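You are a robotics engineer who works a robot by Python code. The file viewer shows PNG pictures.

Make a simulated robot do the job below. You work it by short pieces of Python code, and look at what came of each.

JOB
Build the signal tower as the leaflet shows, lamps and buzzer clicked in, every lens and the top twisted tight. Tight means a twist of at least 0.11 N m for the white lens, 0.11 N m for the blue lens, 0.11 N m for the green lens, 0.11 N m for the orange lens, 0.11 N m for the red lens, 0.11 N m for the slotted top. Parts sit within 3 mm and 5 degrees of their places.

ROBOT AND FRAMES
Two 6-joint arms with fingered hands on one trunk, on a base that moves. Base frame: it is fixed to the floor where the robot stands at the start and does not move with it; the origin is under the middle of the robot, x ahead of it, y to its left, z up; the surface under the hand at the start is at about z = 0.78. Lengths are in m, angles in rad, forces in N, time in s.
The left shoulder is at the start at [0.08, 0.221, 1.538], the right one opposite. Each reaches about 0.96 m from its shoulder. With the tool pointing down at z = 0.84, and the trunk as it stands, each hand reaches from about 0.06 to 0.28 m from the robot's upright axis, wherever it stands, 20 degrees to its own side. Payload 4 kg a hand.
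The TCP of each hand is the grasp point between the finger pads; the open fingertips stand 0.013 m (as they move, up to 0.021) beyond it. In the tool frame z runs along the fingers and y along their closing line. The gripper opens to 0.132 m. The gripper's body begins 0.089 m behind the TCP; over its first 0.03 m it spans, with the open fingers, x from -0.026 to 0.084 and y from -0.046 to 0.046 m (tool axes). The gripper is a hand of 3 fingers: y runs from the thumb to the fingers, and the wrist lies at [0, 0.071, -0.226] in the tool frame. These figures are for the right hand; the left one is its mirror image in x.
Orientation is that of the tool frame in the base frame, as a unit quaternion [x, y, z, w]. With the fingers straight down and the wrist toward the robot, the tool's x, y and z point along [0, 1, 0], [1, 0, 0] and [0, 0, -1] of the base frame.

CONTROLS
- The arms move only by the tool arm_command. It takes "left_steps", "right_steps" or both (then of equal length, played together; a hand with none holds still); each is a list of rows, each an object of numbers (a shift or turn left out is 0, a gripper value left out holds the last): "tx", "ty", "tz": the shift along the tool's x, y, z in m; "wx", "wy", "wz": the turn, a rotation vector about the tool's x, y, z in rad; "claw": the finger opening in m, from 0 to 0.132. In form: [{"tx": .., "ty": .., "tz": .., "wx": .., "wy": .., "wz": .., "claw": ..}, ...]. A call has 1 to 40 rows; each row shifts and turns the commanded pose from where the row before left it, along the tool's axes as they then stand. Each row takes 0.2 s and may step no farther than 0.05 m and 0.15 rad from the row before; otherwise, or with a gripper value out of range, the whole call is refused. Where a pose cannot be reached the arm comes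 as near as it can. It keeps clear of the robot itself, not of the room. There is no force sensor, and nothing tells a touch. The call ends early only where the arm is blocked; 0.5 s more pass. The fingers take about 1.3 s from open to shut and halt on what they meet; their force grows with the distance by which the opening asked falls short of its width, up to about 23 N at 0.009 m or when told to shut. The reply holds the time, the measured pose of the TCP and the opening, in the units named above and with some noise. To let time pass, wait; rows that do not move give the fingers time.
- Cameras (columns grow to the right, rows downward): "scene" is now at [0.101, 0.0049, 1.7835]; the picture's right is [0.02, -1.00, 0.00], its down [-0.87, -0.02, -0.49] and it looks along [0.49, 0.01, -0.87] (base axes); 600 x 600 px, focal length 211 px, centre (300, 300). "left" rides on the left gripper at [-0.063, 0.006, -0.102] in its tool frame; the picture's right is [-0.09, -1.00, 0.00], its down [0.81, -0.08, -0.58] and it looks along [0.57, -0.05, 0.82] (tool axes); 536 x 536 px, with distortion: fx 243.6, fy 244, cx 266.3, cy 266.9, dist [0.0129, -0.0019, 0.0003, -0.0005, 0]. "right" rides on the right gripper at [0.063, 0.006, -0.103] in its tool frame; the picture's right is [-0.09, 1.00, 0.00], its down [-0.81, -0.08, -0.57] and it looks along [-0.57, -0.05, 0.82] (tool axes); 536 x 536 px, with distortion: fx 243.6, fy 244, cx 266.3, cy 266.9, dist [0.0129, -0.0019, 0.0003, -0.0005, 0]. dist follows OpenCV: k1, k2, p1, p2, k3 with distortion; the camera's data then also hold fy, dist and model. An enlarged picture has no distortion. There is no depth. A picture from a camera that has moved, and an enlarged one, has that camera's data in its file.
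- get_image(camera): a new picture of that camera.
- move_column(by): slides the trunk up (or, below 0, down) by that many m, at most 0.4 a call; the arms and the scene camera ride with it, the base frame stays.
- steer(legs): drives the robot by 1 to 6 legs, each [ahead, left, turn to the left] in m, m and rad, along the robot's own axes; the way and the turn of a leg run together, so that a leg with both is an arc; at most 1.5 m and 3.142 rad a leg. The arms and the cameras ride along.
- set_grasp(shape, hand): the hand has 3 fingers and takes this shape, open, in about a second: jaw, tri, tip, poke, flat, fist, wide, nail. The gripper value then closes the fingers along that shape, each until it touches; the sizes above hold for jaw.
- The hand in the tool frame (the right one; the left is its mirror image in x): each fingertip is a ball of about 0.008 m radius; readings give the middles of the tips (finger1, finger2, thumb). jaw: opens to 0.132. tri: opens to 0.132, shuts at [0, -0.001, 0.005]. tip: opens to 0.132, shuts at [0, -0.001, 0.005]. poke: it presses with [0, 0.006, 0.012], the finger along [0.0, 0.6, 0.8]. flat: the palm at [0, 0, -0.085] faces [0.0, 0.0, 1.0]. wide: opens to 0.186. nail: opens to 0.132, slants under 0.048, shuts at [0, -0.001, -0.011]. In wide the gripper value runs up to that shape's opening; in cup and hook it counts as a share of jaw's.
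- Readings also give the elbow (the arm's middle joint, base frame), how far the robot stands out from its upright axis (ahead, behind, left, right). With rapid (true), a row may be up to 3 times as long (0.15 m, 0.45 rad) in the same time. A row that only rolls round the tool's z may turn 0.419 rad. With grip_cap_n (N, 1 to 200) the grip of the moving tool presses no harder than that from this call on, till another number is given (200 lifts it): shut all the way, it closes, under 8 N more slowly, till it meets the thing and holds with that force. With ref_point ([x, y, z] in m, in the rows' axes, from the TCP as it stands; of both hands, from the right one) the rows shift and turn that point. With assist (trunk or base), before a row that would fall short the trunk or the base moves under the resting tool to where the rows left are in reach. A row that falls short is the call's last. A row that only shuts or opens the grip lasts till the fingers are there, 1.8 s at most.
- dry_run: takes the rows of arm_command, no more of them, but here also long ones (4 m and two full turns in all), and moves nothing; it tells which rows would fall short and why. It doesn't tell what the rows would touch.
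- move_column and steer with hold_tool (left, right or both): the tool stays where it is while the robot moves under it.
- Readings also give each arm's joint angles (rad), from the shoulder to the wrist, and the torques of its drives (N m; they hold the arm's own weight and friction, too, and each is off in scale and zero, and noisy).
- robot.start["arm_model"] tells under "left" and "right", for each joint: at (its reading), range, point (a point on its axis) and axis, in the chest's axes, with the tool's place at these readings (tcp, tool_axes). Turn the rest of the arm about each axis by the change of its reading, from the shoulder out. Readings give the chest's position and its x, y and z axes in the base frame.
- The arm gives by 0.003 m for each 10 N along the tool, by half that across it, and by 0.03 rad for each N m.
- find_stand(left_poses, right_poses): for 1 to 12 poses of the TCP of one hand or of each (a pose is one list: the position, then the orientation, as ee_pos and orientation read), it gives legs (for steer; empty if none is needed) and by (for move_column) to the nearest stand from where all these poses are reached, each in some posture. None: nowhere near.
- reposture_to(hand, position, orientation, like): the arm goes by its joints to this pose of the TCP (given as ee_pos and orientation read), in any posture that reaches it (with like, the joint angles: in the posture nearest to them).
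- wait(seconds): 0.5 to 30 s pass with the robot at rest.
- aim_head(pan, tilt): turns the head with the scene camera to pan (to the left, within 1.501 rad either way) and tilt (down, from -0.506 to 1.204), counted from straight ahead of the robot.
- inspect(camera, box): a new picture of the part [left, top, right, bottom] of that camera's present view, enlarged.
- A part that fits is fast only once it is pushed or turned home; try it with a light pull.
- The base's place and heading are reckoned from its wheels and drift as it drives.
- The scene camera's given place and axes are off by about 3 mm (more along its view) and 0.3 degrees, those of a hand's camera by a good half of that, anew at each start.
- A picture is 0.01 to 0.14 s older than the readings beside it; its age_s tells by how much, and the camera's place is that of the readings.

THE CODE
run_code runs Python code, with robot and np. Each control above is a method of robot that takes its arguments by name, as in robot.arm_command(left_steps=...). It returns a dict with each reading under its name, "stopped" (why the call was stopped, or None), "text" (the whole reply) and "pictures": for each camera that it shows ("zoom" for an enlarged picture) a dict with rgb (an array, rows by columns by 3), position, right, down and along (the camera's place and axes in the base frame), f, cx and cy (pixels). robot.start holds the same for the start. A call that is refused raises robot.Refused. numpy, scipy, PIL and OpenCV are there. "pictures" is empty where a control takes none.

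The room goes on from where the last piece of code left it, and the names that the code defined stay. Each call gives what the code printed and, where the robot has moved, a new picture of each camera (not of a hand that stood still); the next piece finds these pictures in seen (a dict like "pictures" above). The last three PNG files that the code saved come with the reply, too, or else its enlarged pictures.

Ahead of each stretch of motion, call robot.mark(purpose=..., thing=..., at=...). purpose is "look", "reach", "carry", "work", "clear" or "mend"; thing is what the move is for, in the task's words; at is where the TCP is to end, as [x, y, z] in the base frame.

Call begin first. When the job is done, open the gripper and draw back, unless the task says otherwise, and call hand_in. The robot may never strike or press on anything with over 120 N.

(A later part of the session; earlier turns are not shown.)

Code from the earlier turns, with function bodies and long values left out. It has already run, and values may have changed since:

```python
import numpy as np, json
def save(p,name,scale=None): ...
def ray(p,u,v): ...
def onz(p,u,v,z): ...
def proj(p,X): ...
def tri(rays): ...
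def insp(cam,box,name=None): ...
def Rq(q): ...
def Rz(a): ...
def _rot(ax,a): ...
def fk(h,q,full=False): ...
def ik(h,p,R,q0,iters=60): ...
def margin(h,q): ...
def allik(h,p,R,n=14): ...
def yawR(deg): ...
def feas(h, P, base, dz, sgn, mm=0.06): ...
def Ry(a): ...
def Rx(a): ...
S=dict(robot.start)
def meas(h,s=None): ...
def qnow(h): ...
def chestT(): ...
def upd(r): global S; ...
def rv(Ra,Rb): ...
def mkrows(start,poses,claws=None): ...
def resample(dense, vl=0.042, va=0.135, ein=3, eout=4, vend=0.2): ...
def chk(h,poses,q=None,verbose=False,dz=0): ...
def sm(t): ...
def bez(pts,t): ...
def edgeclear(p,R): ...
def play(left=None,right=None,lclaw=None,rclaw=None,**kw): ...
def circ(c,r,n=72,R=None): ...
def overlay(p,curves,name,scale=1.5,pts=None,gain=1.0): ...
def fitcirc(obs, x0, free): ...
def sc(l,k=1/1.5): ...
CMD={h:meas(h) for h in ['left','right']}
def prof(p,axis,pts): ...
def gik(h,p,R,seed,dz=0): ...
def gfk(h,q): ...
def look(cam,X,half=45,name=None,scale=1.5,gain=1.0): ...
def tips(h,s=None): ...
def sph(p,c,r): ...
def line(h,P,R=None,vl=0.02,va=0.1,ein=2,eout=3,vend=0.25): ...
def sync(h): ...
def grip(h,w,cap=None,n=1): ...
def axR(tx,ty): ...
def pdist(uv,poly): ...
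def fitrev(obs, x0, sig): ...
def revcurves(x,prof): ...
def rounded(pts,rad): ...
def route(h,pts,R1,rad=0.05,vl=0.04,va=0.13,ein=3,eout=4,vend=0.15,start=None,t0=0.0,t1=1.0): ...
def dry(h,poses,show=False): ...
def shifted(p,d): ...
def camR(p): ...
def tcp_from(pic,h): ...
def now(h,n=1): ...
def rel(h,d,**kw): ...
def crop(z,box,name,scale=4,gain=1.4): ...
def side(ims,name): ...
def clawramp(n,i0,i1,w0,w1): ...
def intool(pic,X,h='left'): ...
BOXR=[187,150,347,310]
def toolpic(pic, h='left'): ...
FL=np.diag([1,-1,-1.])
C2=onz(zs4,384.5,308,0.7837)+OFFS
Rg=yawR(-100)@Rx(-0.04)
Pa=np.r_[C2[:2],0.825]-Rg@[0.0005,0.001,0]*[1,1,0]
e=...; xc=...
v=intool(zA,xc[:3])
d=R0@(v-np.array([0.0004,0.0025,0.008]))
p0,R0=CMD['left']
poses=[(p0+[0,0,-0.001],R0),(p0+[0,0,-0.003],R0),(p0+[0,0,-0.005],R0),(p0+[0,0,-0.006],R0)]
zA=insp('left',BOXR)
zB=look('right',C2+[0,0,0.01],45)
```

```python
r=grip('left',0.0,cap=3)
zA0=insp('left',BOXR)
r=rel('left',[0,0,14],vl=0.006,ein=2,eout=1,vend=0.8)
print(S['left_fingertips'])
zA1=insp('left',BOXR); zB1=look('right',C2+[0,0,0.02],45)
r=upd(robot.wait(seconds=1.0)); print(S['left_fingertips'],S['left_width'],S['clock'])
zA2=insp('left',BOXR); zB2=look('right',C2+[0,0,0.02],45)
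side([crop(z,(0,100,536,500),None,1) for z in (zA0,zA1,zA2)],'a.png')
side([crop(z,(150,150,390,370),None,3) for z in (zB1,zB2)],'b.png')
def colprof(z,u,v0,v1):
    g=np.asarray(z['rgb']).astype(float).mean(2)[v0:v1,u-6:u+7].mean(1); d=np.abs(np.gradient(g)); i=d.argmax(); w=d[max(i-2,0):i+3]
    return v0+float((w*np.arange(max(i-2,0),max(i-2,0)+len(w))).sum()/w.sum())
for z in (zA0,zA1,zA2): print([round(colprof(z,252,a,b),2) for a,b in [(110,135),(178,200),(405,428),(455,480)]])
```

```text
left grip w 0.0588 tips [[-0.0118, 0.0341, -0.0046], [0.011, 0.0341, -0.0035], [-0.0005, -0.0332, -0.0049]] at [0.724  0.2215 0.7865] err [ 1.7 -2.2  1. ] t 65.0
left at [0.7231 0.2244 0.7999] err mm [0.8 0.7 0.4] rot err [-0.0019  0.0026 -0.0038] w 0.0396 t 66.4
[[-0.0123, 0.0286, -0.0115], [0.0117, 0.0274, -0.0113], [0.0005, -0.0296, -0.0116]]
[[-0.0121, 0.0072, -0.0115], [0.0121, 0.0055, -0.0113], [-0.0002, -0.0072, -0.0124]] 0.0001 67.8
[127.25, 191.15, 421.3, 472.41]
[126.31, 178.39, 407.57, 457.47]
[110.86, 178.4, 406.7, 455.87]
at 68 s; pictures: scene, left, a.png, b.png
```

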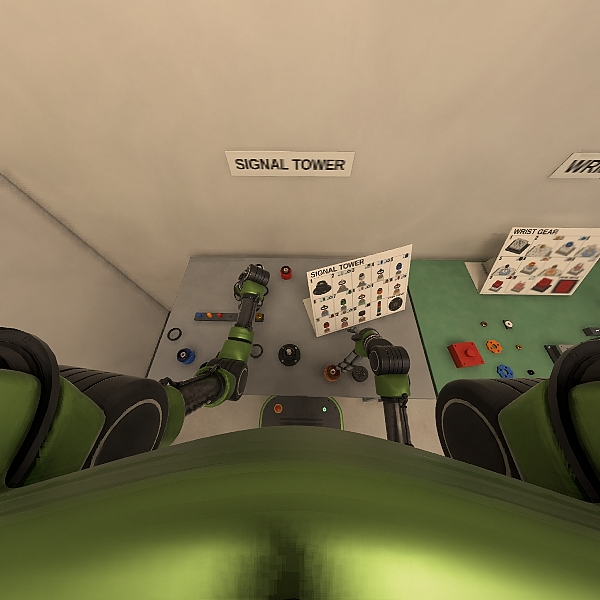

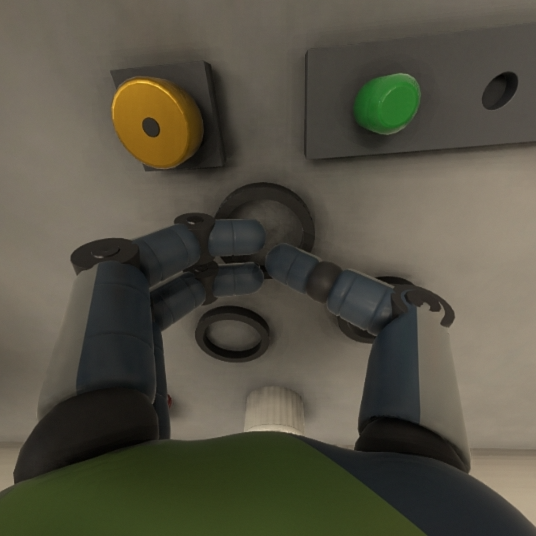

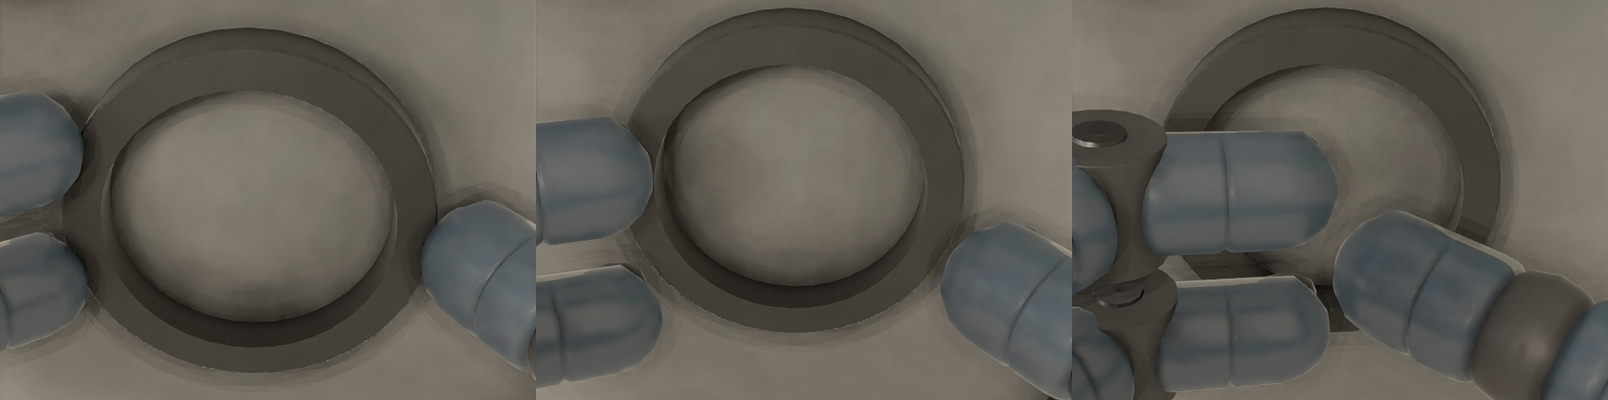

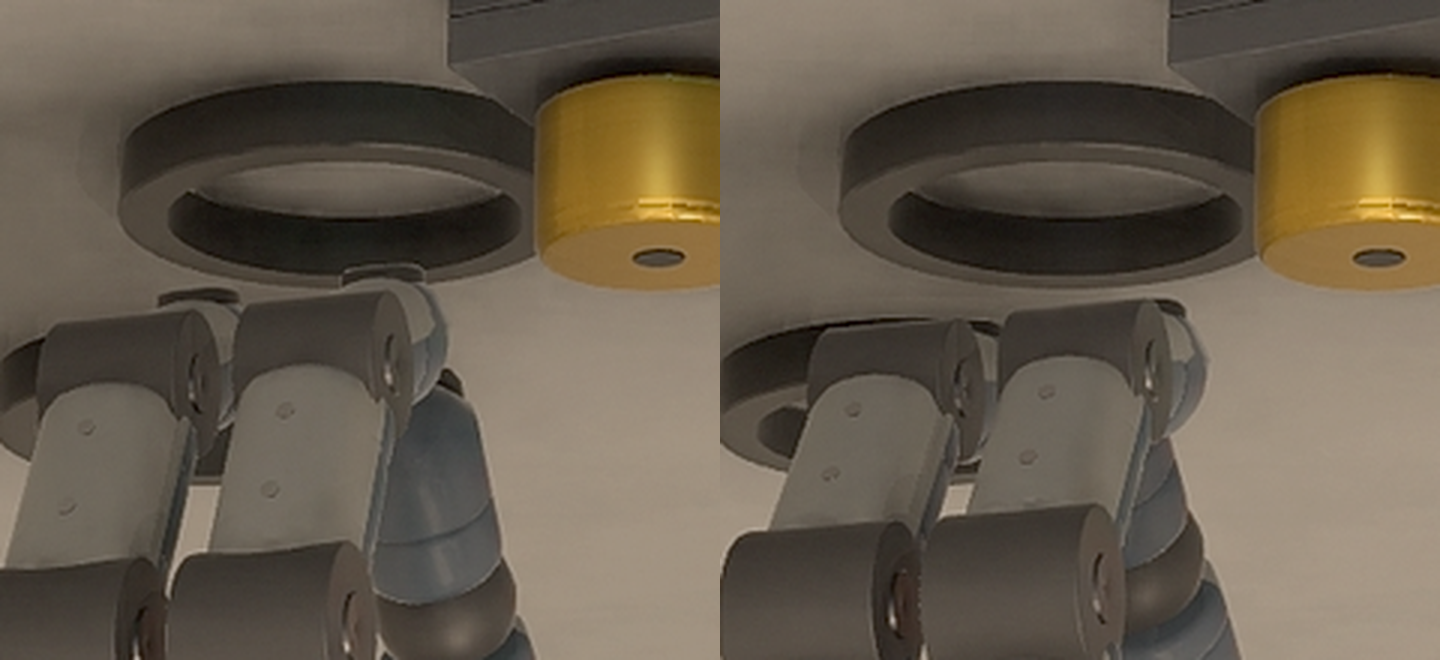

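```python
p0,R0=CMD['left']
r=play(left=[(p0,R0)]*7,lclaw=[0.03,0.05,0.056],grip_cap_n=200)
print(S['left_fingertips'])
zA=insp('left',BOXR); overlay(zA,[],'a.png',gain=1.3)
zB=look('right',C2+[0,0,0.01],45); crop(zB,(150,150,390,390),'b.png')
```

```text
left at [0.7231 0.2244 0.7999] err mm [0.8 0.7 0.4] rot err [-0.0039  0.0028 -0.0037] w 0.0554 t 70.7
[[-0.0117, 0.037, -0.0066], [0.0121, 0.0358, -0.0064], [0.0002, -0.0375, -0.0072]]
at 71 s; pictures: scene, left, a.png, b.png
```

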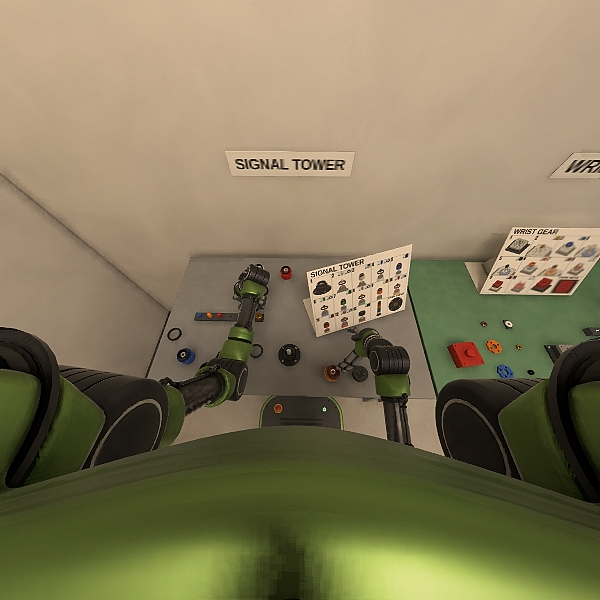

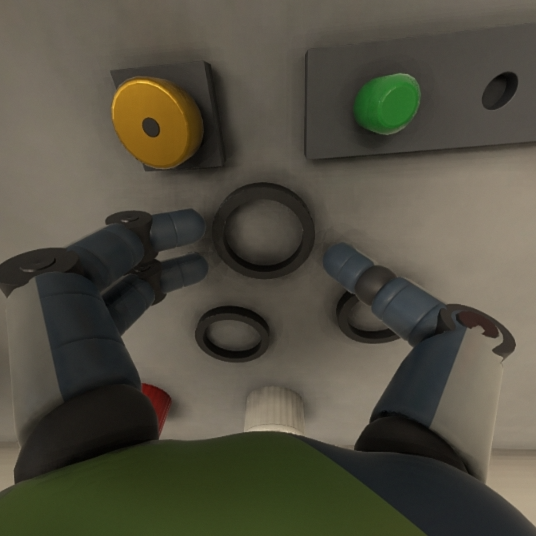

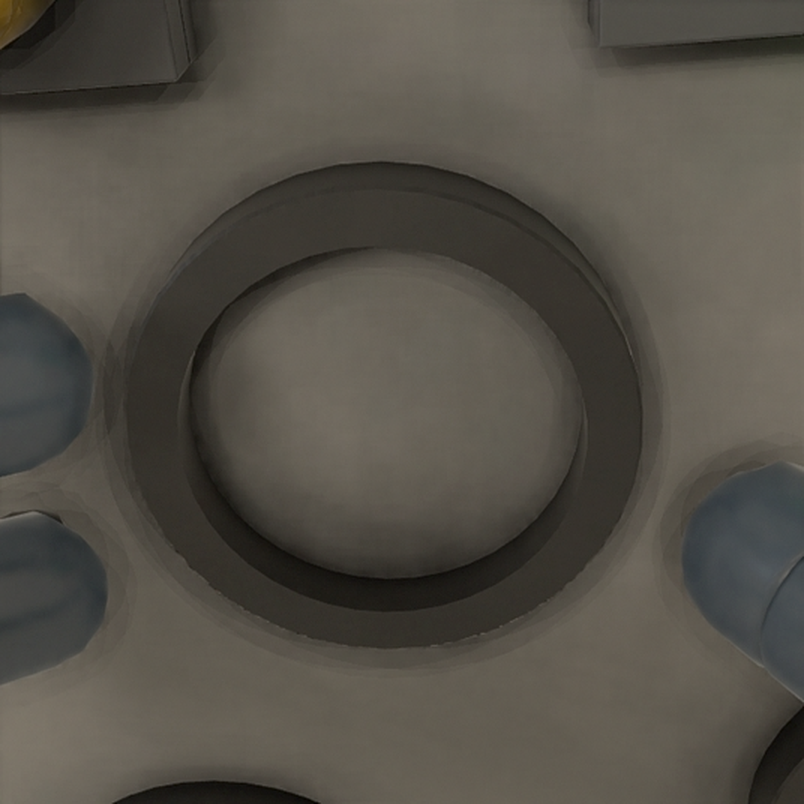

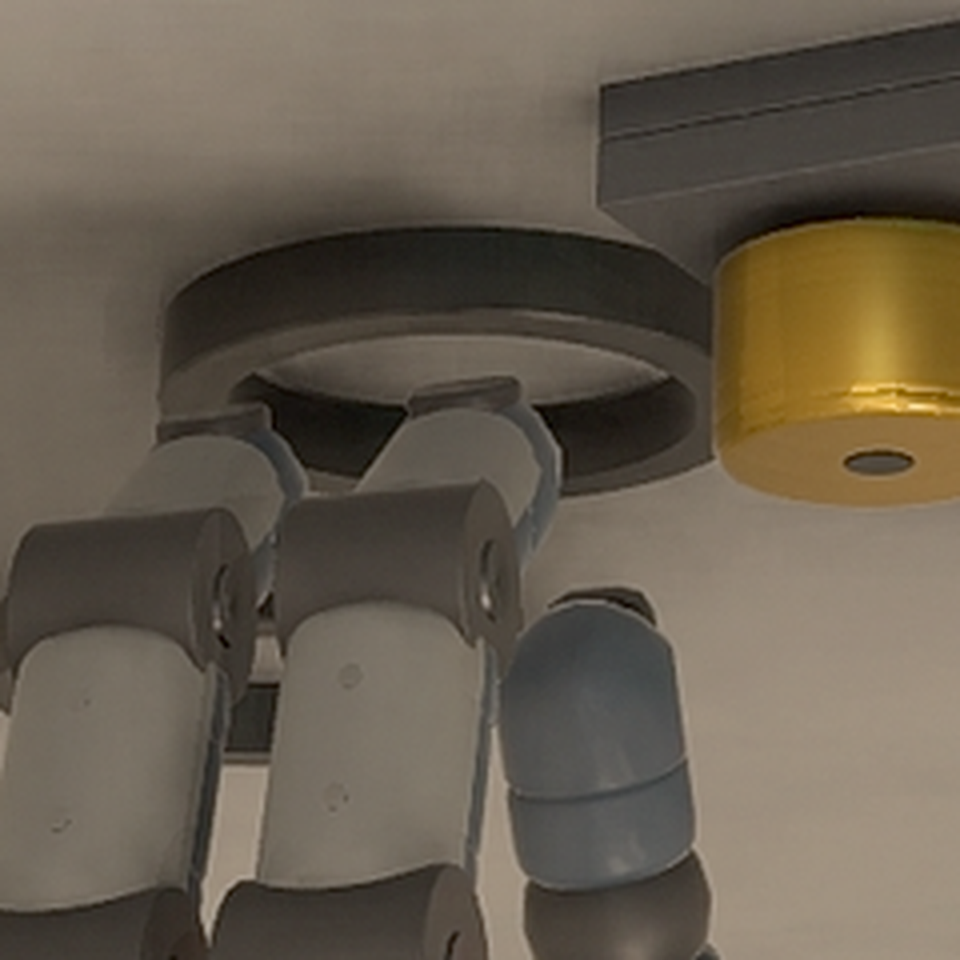

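```python
p0,R0=CMD['left']; R1=yawR(-100)@Rx(-0.015)
xy=p0[:2]+(R1@[0,0.0014,0])[:2]
zs=[0.796,0.791,0.787,0.785,0.784,0.782,0.780,0.778,0.7775,0.7775,0.7775]
cl=[None,None,None,None,None,0.052,0.047]
poses=[(np.r_[xy,z],R1) for z in zs]
r=play(left=poses,lclaw=cl)
print(S['left_fingertips'],S['left_joint torques'],now('left')[0])
zA0=insp('left',BOXR); overlay(zA0,[],'a.png',gain=1.3)
zB=look('right',C2+[0,0,0.01],45); crop(zB,(150,150,390,390),'b.png')
```

```text
left at [0.7241 0.22   0.7815] err mm [ 2.  -2.3  4. ] rot err [ 0.0086 -0.0041 -0.0017] w 0.0522 t 72.9
[[-0.012, 0.0332, -0.0078], [0.0122, 0.0314, -0.0079], [0.0, -0.0333, -0.0086]] [-0.04, 7.84, 1.4, 4.33, 0.49, 0.48, 0.25] [0.7224 0.2215 0.7812]
at 73 s; pictures: scene, left, a.png, b.png
```

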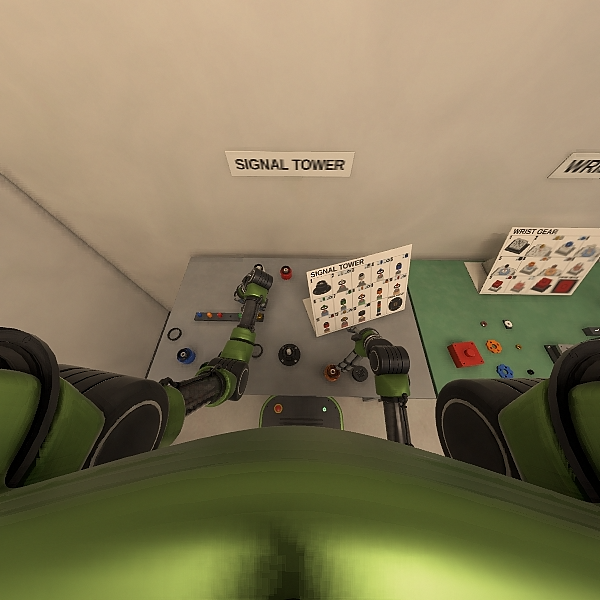

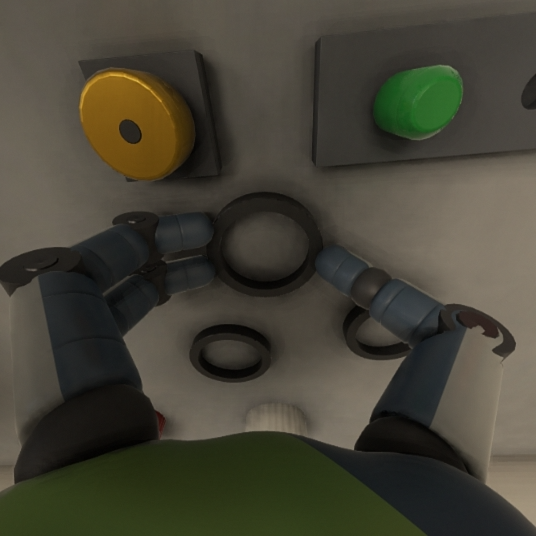

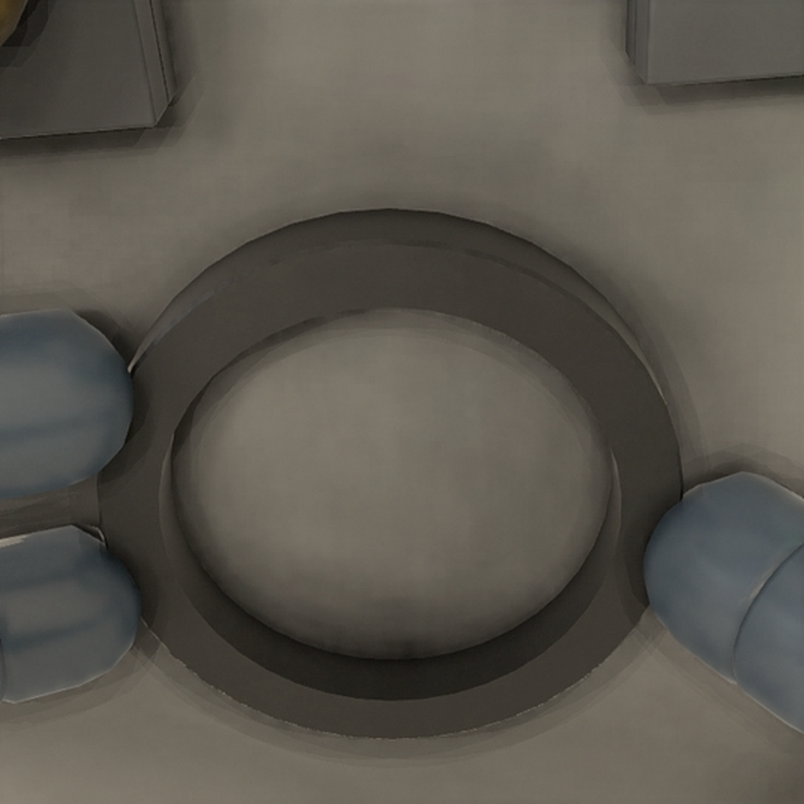

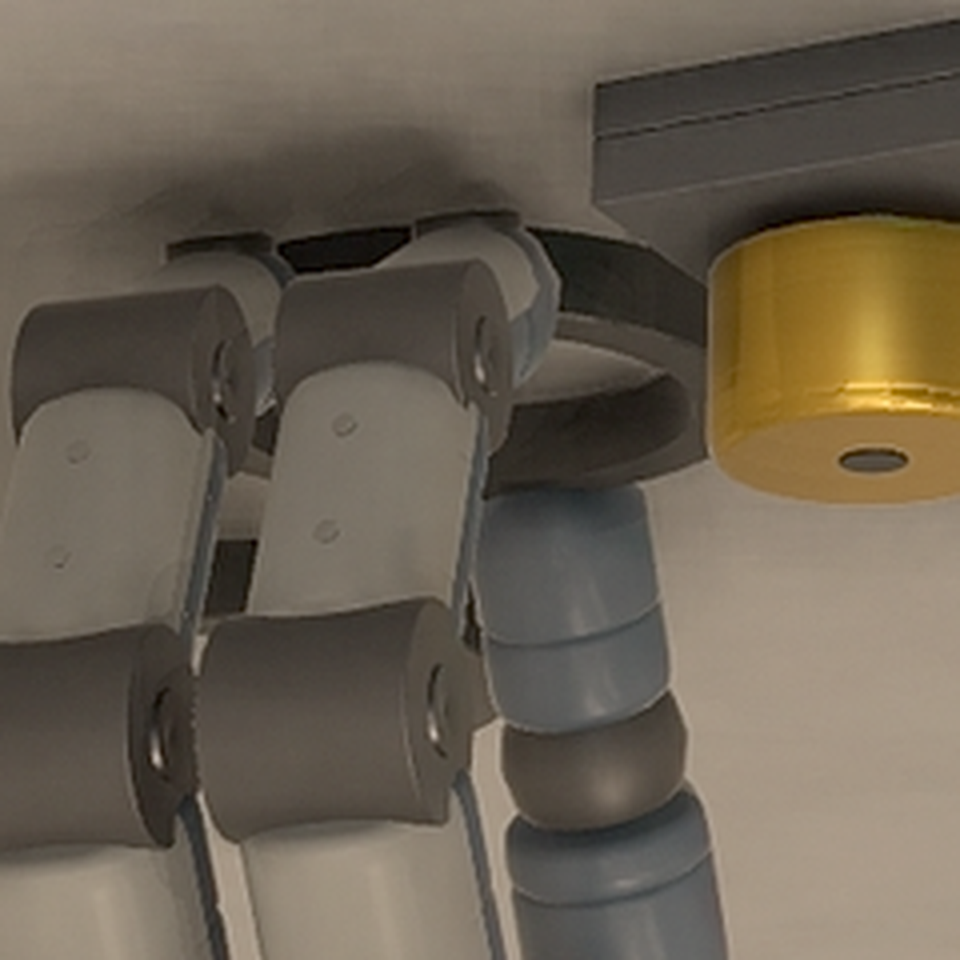

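```python
r=rel('left',[0,0,15],vl=0.006,ein=2,eout=1,vend=0.8)
print(S['left_fingertips'])
zA1=insp('left',BOXR); zB1=look('right',C2+[0,0,0.01],45)
r=upd(robot.wait(seconds=1.0)); print(S['left_fingertips'],S['left_width'],S['clock'])
zA2=insp('left',BOXR); zB2=look('right',C2+[0,0,0.01],45)
side([crop(z,(0,100,536,530),None,1) for z in (zA0,zA1,zA2)],'a.png')
side([crop(z,(150,150,390,370),None,3) for z in (zB1,zB2)],'b.png')
for z in (zA0,zA1,zA2): print([round(colprof(z,260,a,b),2) for a,b in [(120,150),(190,215),(420,448),(475,505)]])
```

```text
left at [0.7232 0.2213 0.7916] err mm [ 1.1 -1.  -0.9] rot err [-0.001   0.0008 -0.0037] w 0.0459 t 74.3
[[-0.0115, 0.0306, -0.0109], [0.0124, 0.0314, -0.0099], [0.0004, -0.0301, -0.0101]]
[[-0.0115, 0.0306, -0.0109], [0.012, 0.0318, -0.0105], [0.0002, -0.0335, -0.0119]] 0.0469 75.3
[138.62, 205.26, 438.95, 492.05]
[124.81, 199.28, 434.99, 479.33]
[124.87, 199.24, 434.75, 478.84]
at 75 s; pictures: scene, left, a.png, b.png
```

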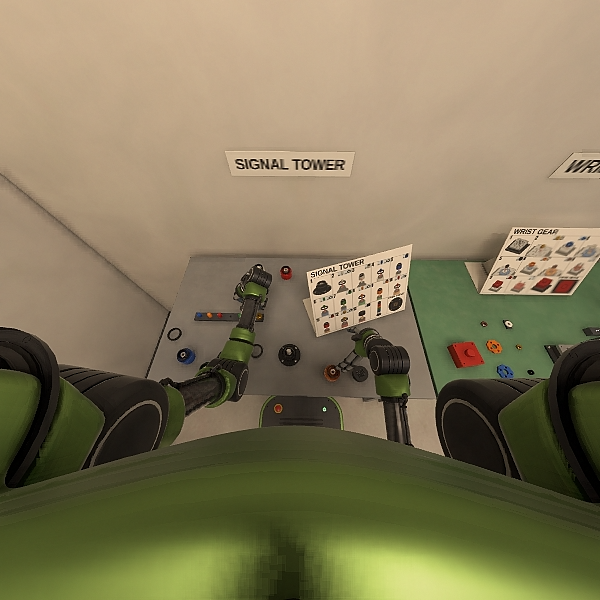

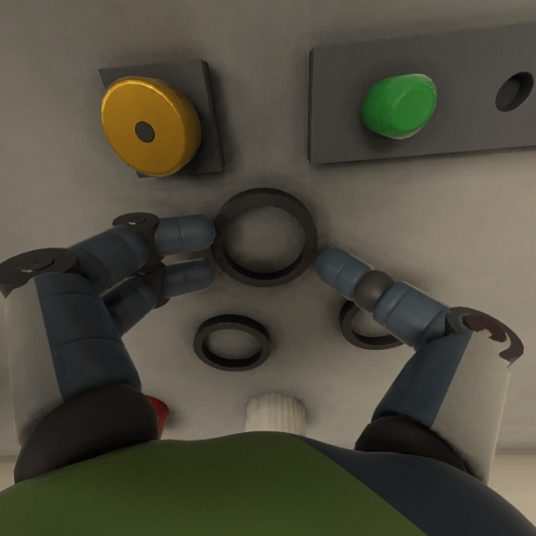

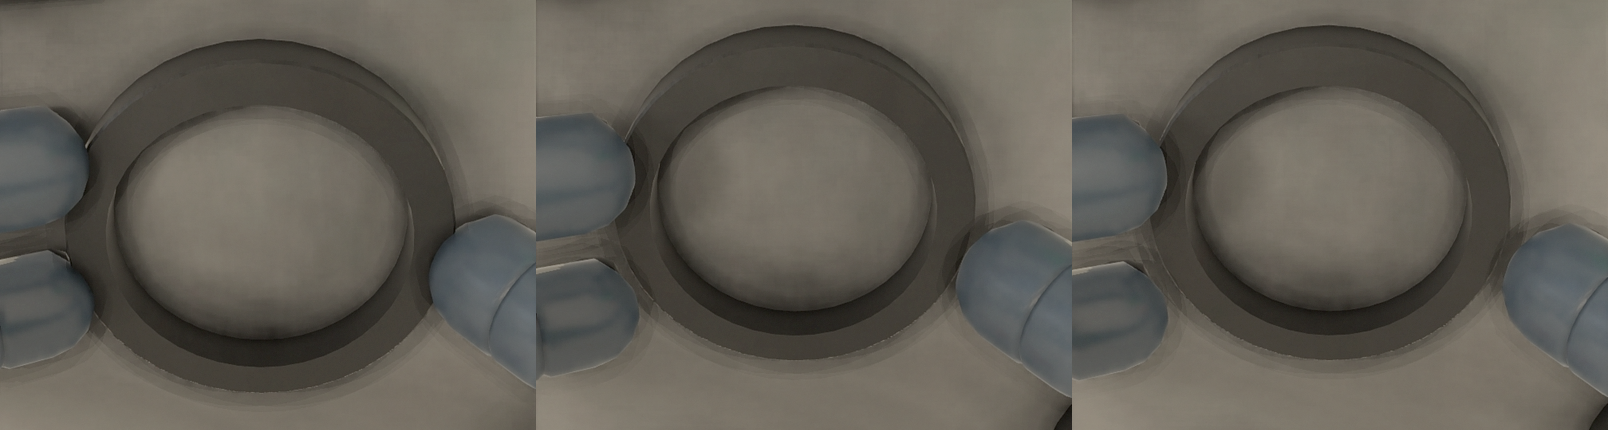

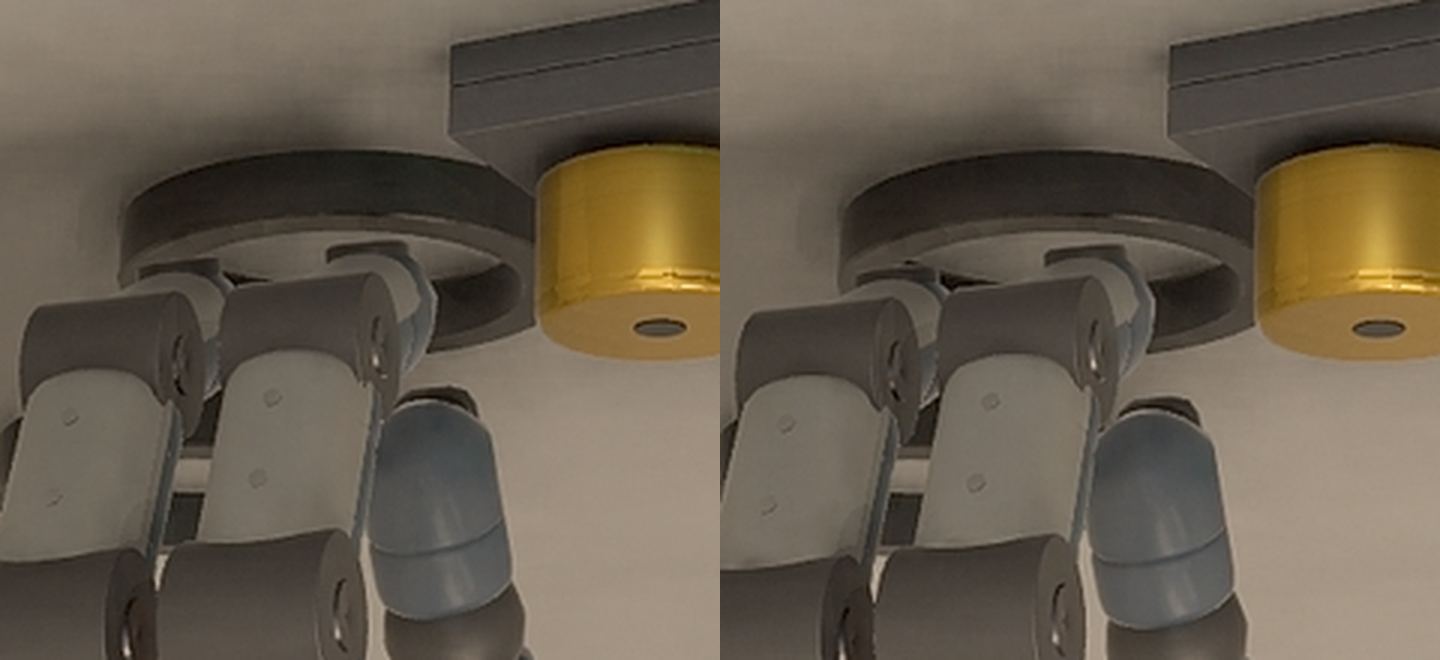

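```python
p0,R1=CMD['left']; xy=p0[:2]
zs=[0.7925,0.7925,0.790,0.786,0.783,0.7805,0.779,0.778]
r=play(left=[(np.r_[xy,z],R1) for z in zs],lclaw=[0.052])
print(S['left_fingertips'],S['left_joint torques'],now('left')[0])
zA0=insp('left',BOXR)
zs=[0.7775,0.777,0.7765]+[0.7765]*6
r=play(left=[(np.r_[xy,z],R1) for z in zs],lclaw=[0.038],grip_cap_n=6)
print(S['left_fingertips'],S['left_joint torques'],now('left')[0])
zA1=insp('left',BOXR)
side([crop(z,(0,100,536,530),None,1) for z in (zA0,zA1)],'a.png')
zB=look('right',C2+[0,0,0.01],45); crop(zB,(150,150,390,390),'b.png')
```

```text
left at [0.7246 0.2207 0.7806] err mm [ 2.5 -1.6  2.6] rot err [ 0.0045 -0.0057  0.0003] w 0.0515 t 77.4
[[-0.0118, 0.0334, -0.0083], [0.0114, 0.035, -0.0076], [0.0002, -0.0358, -0.0099]] [-0.02, 8.25, 1.3, 5.93, 0.13, 0.59, 0.16] [0.723  0.2224 0.781 ]
left at [0.7258 0.2224 0.7797] err mm [3.7 0.1 3.2] rot err [ 0.0065 -0.0059  0.0003] w 0.0495 t 79.4
[[-0.0119, 0.0323, -0.009], [0.0123, 0.0325, -0.0097], [0.0002, -0.0343, -0.0109]] [-0.88, 7.99, 1.57, 5.47, 0.68, 0.54, 0.12] [0.7234 0.2232 0.7801]
at 79 s; pictures: scene, left, a.png, b.png
```

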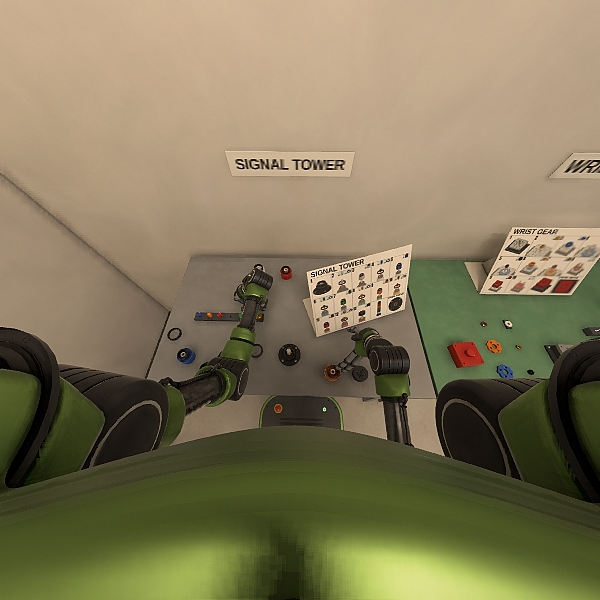

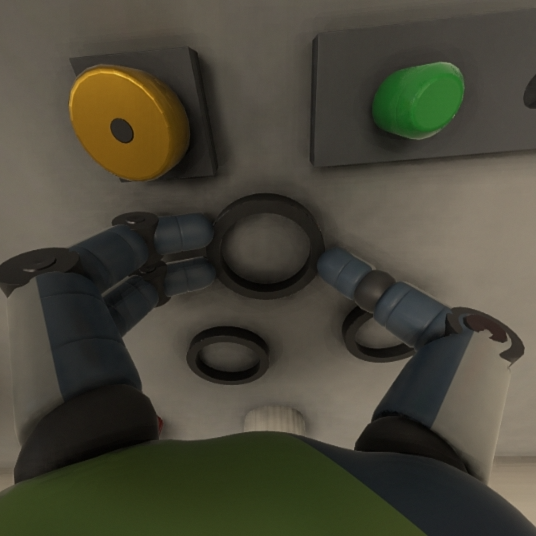

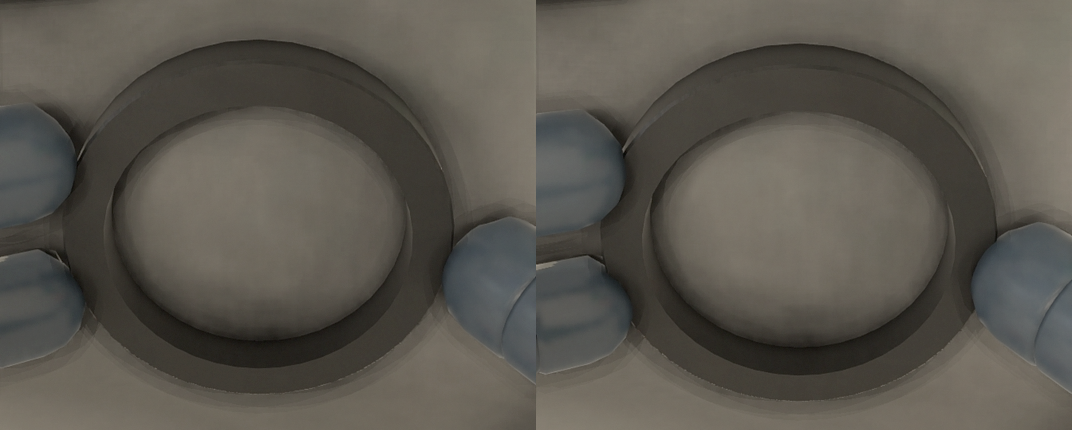

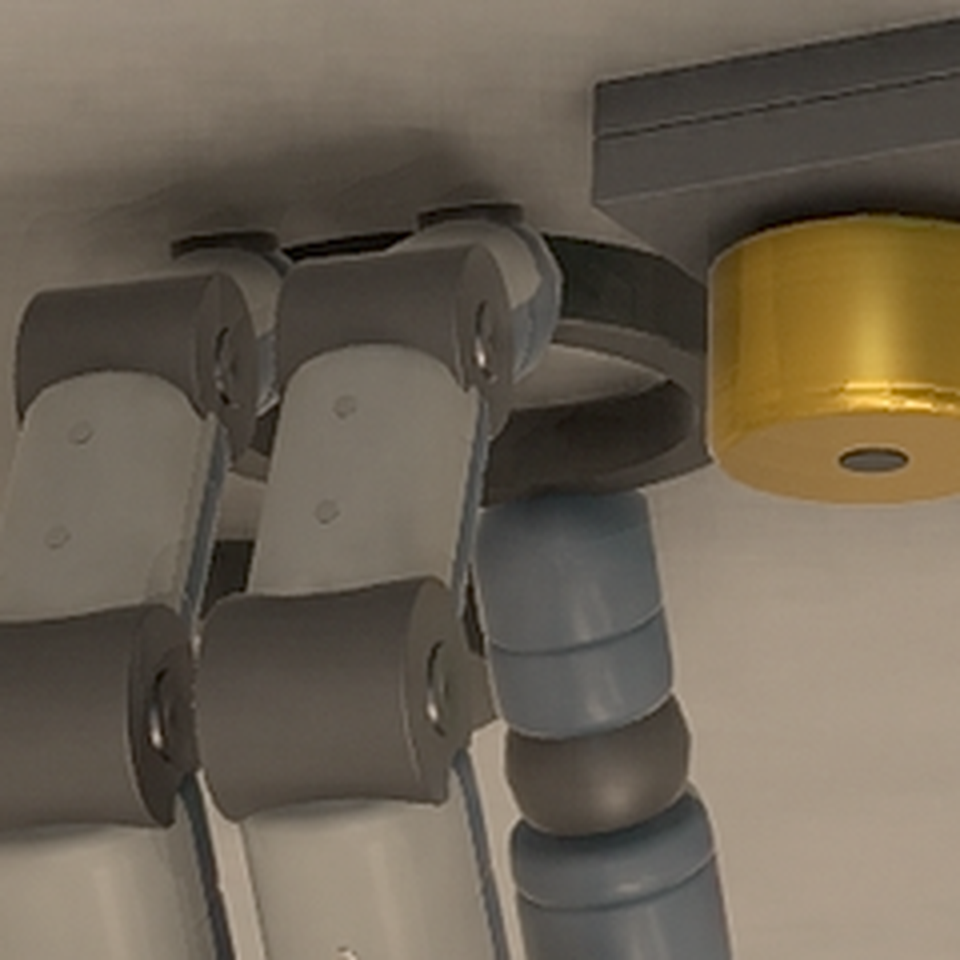

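```python
zA0=zA1
r=rel('left',[0,0,15],vl=0.006,ein=2,eout=1,vend=0.8)
print(S['left_fingertips'])
zA1=insp('left',BOXR); zB1=look('right',C2+[0,0,0.01],45)
if S['left_width']>0.046:
    r=upd(robot.wait(seconds=1.0)); print(S['left_fingertips'],S['left_width'],S['clock'])
zA2=insp('left',BOXR); zB2=look('right',C2+[0,0,0.01],45)
side([crop(z,(0,100,536,530),None,1) for z in (zA0,zA1,zA2)],'a.png')
side([crop(z,(150,150,390,370),None,3) for z in (zB1,zB2)],'b.png')
for z in (zA0,zA1,zA2): print([round(colprof(z,260,a,b),2) for a,b in [(125,155),(195,225),(430,458),(485,515)]])
```

```text
left at [0.7227 0.2202 0.7903] err mm [ 0.6 -2.1 -1.2] rot err [ 0.001   0.0006 -0.0037] w 0.0426 t 80.6
[[-0.0116, 0.0289, -0.0118], [0.0115, 0.0291, -0.0109], [-0.0002, -0.0297, -0.0122]]
[143.16, 211.77, 446.64, 500.36]
[143.33, 222.85, 440.64, 494.04]
[143.35, 222.83, 440.64, 494.03]
at 81 s; pictures: scene, left, a.png, b.png
```

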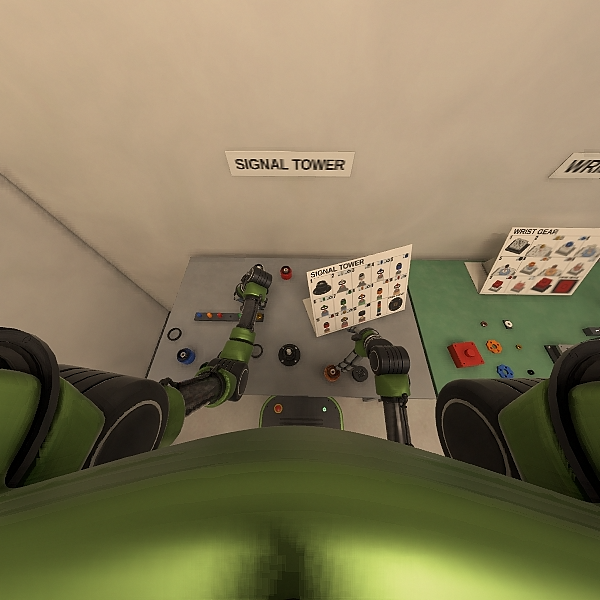

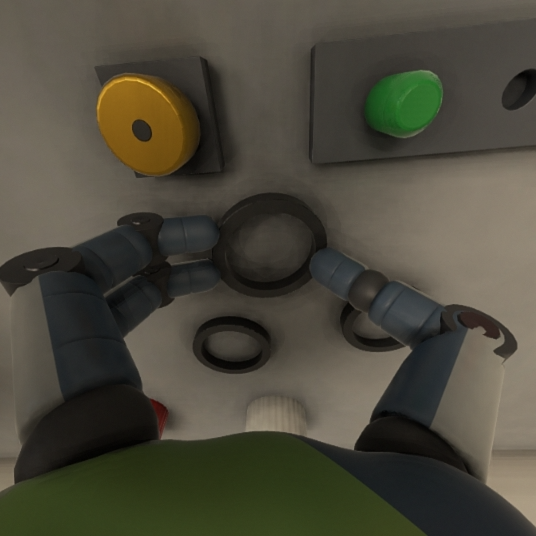

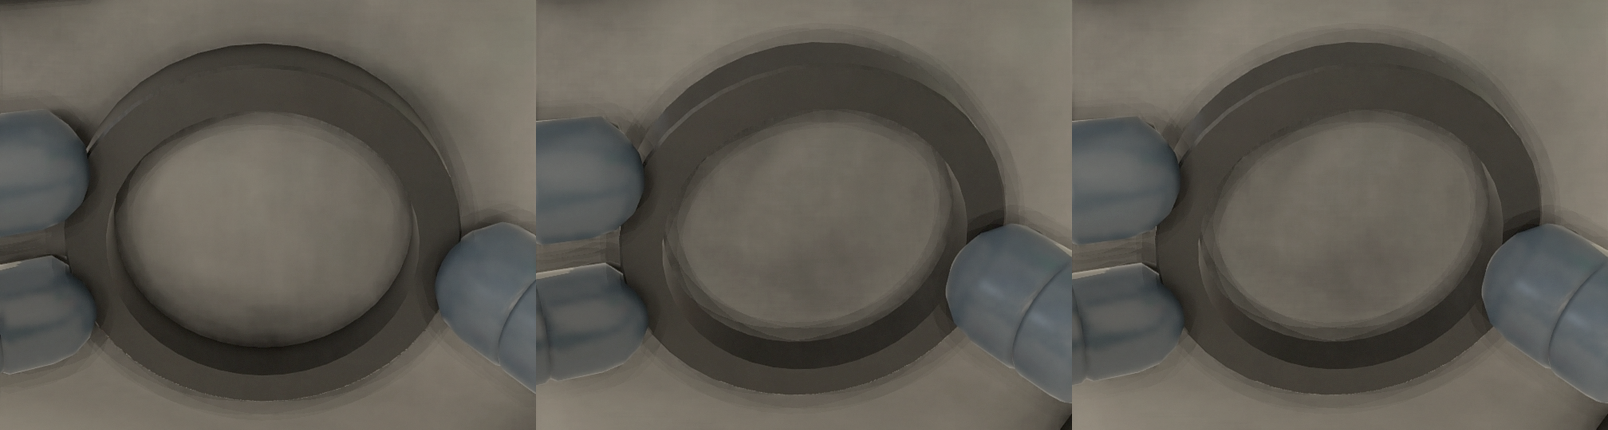

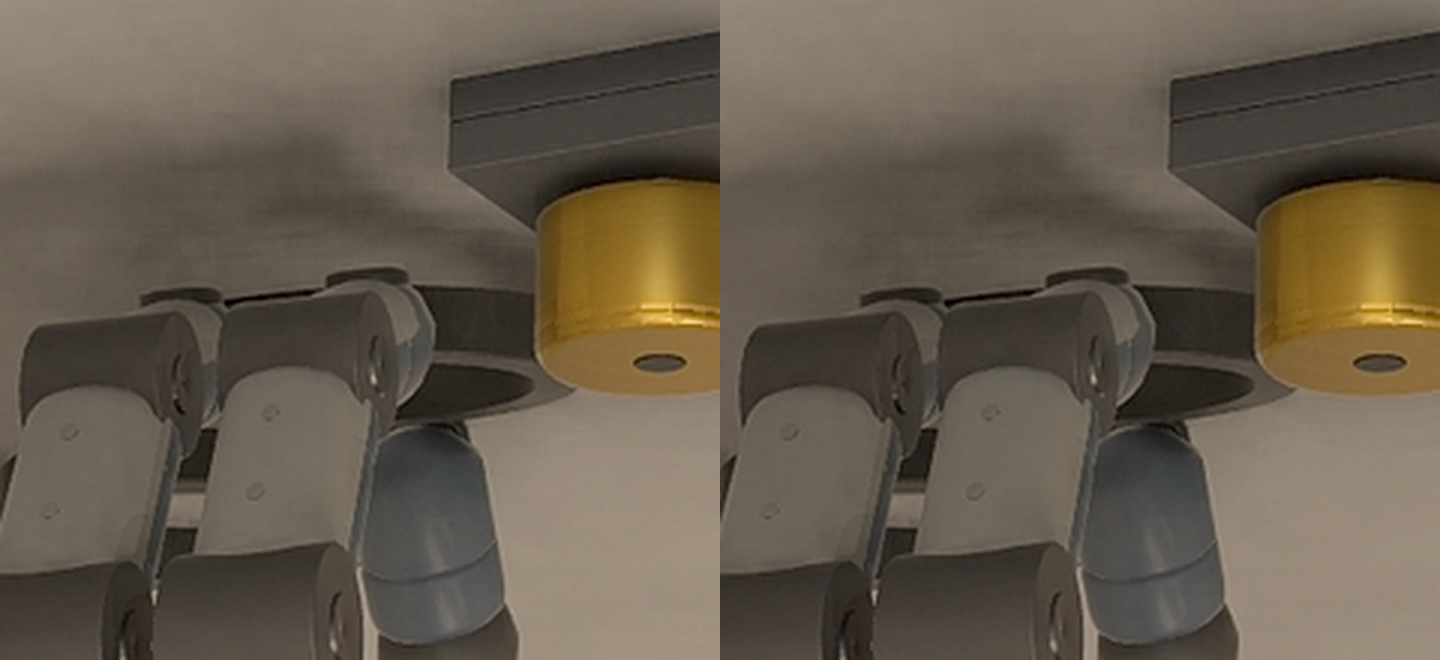

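```python
r=upd(robot.wait(seconds=1.5)); print(S['left_fingertips'],S['left_width'],S['clock'])
zA3=insp('left',BOXR); zB3=look('right',C2+[0,0,0.01],45)
overlay(zA3,[],'a.png',gain=1.6)
side([crop(z,(150,150,390,370),None,3) for z in (zB2,zB3)],'b.png')
for z in (zA2,zA3): print([round(colprof(z,260,a,b),2) for a,b in [(125,155),(195,225),(430,458),(485,515)]])
```

```text
[[-0.0116, 0.0289, -0.0118], [0.0115, 0.0291, -0.0109], [-0.0002, -0.0297, -0.0122]] 0.0426 82.1
[143.35, 222.83, 440.64, 494.03]
[143.59, 223.23, 440.75, 494.1]
at 82 s; pictures: scene, a.png, b.png
```

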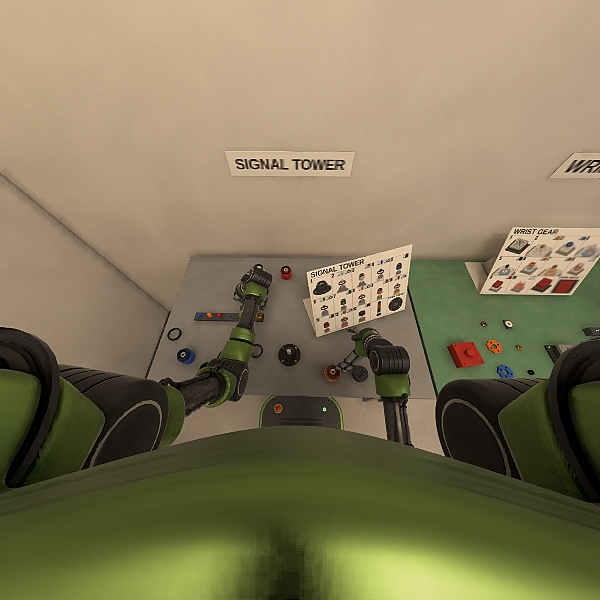

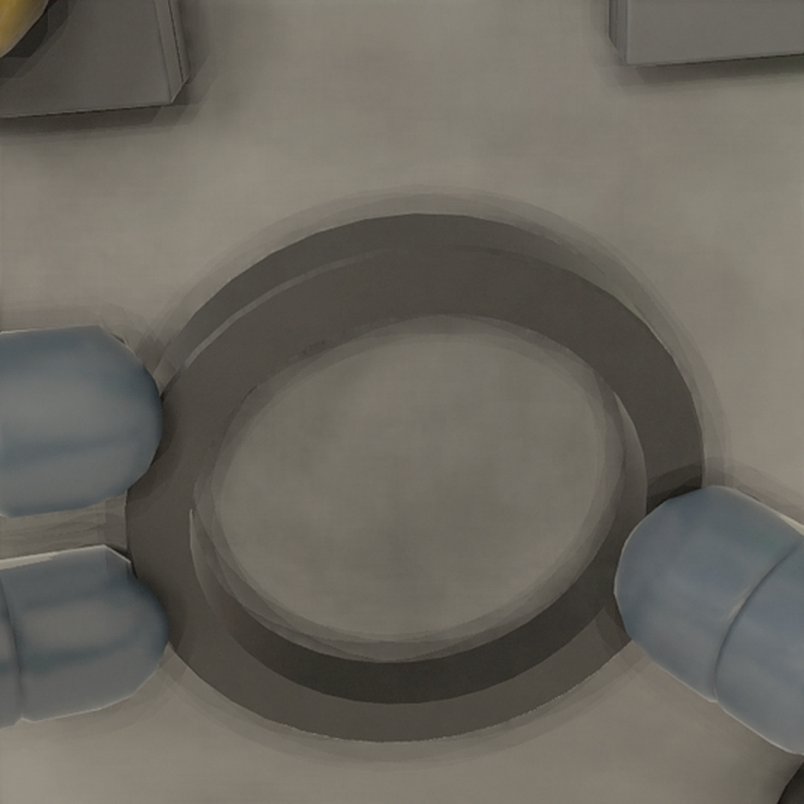

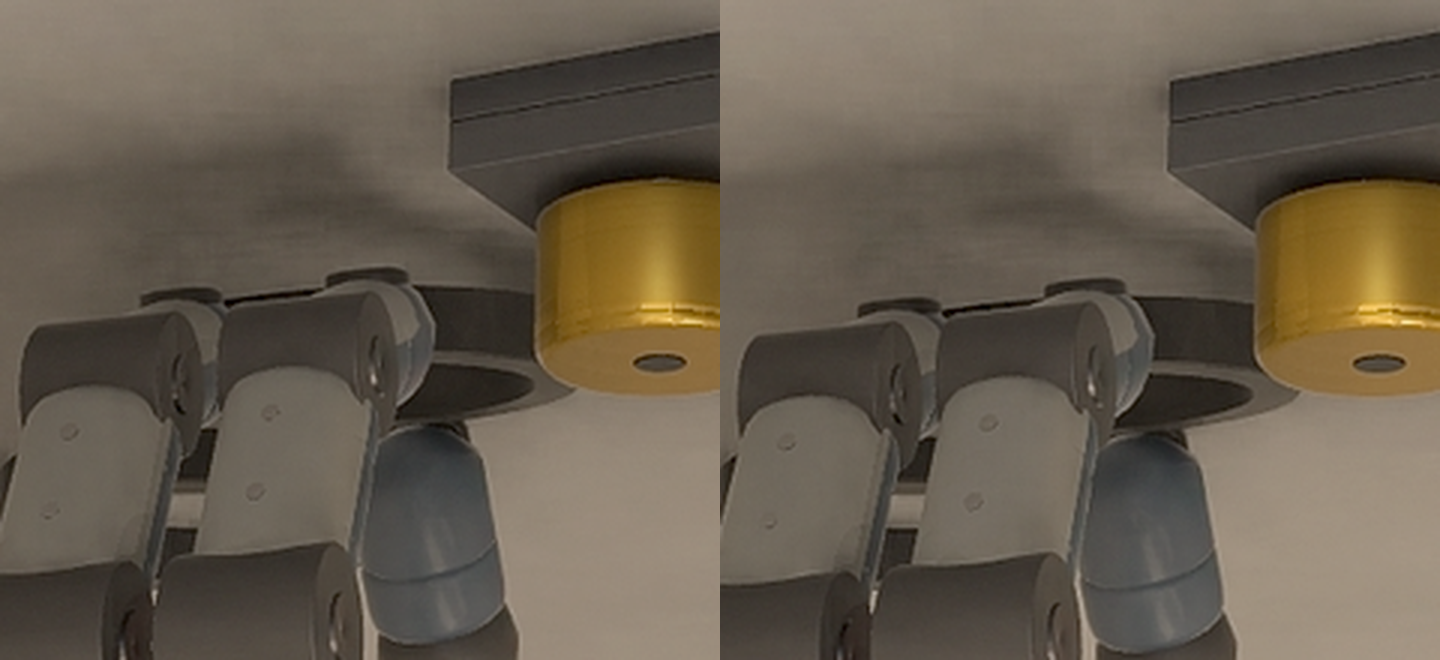

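```python
zT=toolpic(zA3)
obs=[(zT,0,0.022,sc([(191,520),(646,490),(460,314),(400,703),(300,674),(590,620)])),(zT,-0.0004,0.028,sc([(128,510),(703,470),(400,741),(580,674)])),(zT,-0.0075,0.028,sc([(420,213),(250,283),(600,270)])),(zT,-0.0079,0.022,sc([(390,661),(290,630),(520,625)]))]
xr,e=fitrev(obs,[0,0,0.003,0,0],[.01,.01,.005,.3,.3]); print(xr,e)
overlay(zT,revcurves(xr,[(0,.022),(-.0004,.028),(-.0075,.028),(-.0079,.022)]),'a.png',gain=1.6)
def inhand(x):
    return FL@x[:3], FL@axR(x[3],x[4])[:,2]
ringT,ringAx=inhand(xr); print(ringT,ringAx)
pp,RR=tcp_from(zA3,'left'); Xw=pp+RR@ringT; aw=RR@ringAx
xw=np.r_[Xw+[0.002,0.0015,0.0037],aw[:2]/aw[2]]
overlay(zB3,revcurves(xw,[(0,.022),(-.0004,.028),(-.0075,.028)]),'b.png',scale=2,gain=1.6)
```

```text
[ 0.0005  0.0021  0.0011 -0.0144  0.1358] 2.69
[ 0.0005 -0.0021 -0.0011] [-0.0143 -0.1346 -0.9908]
at 82 s; pictures: a.png, b.png
```

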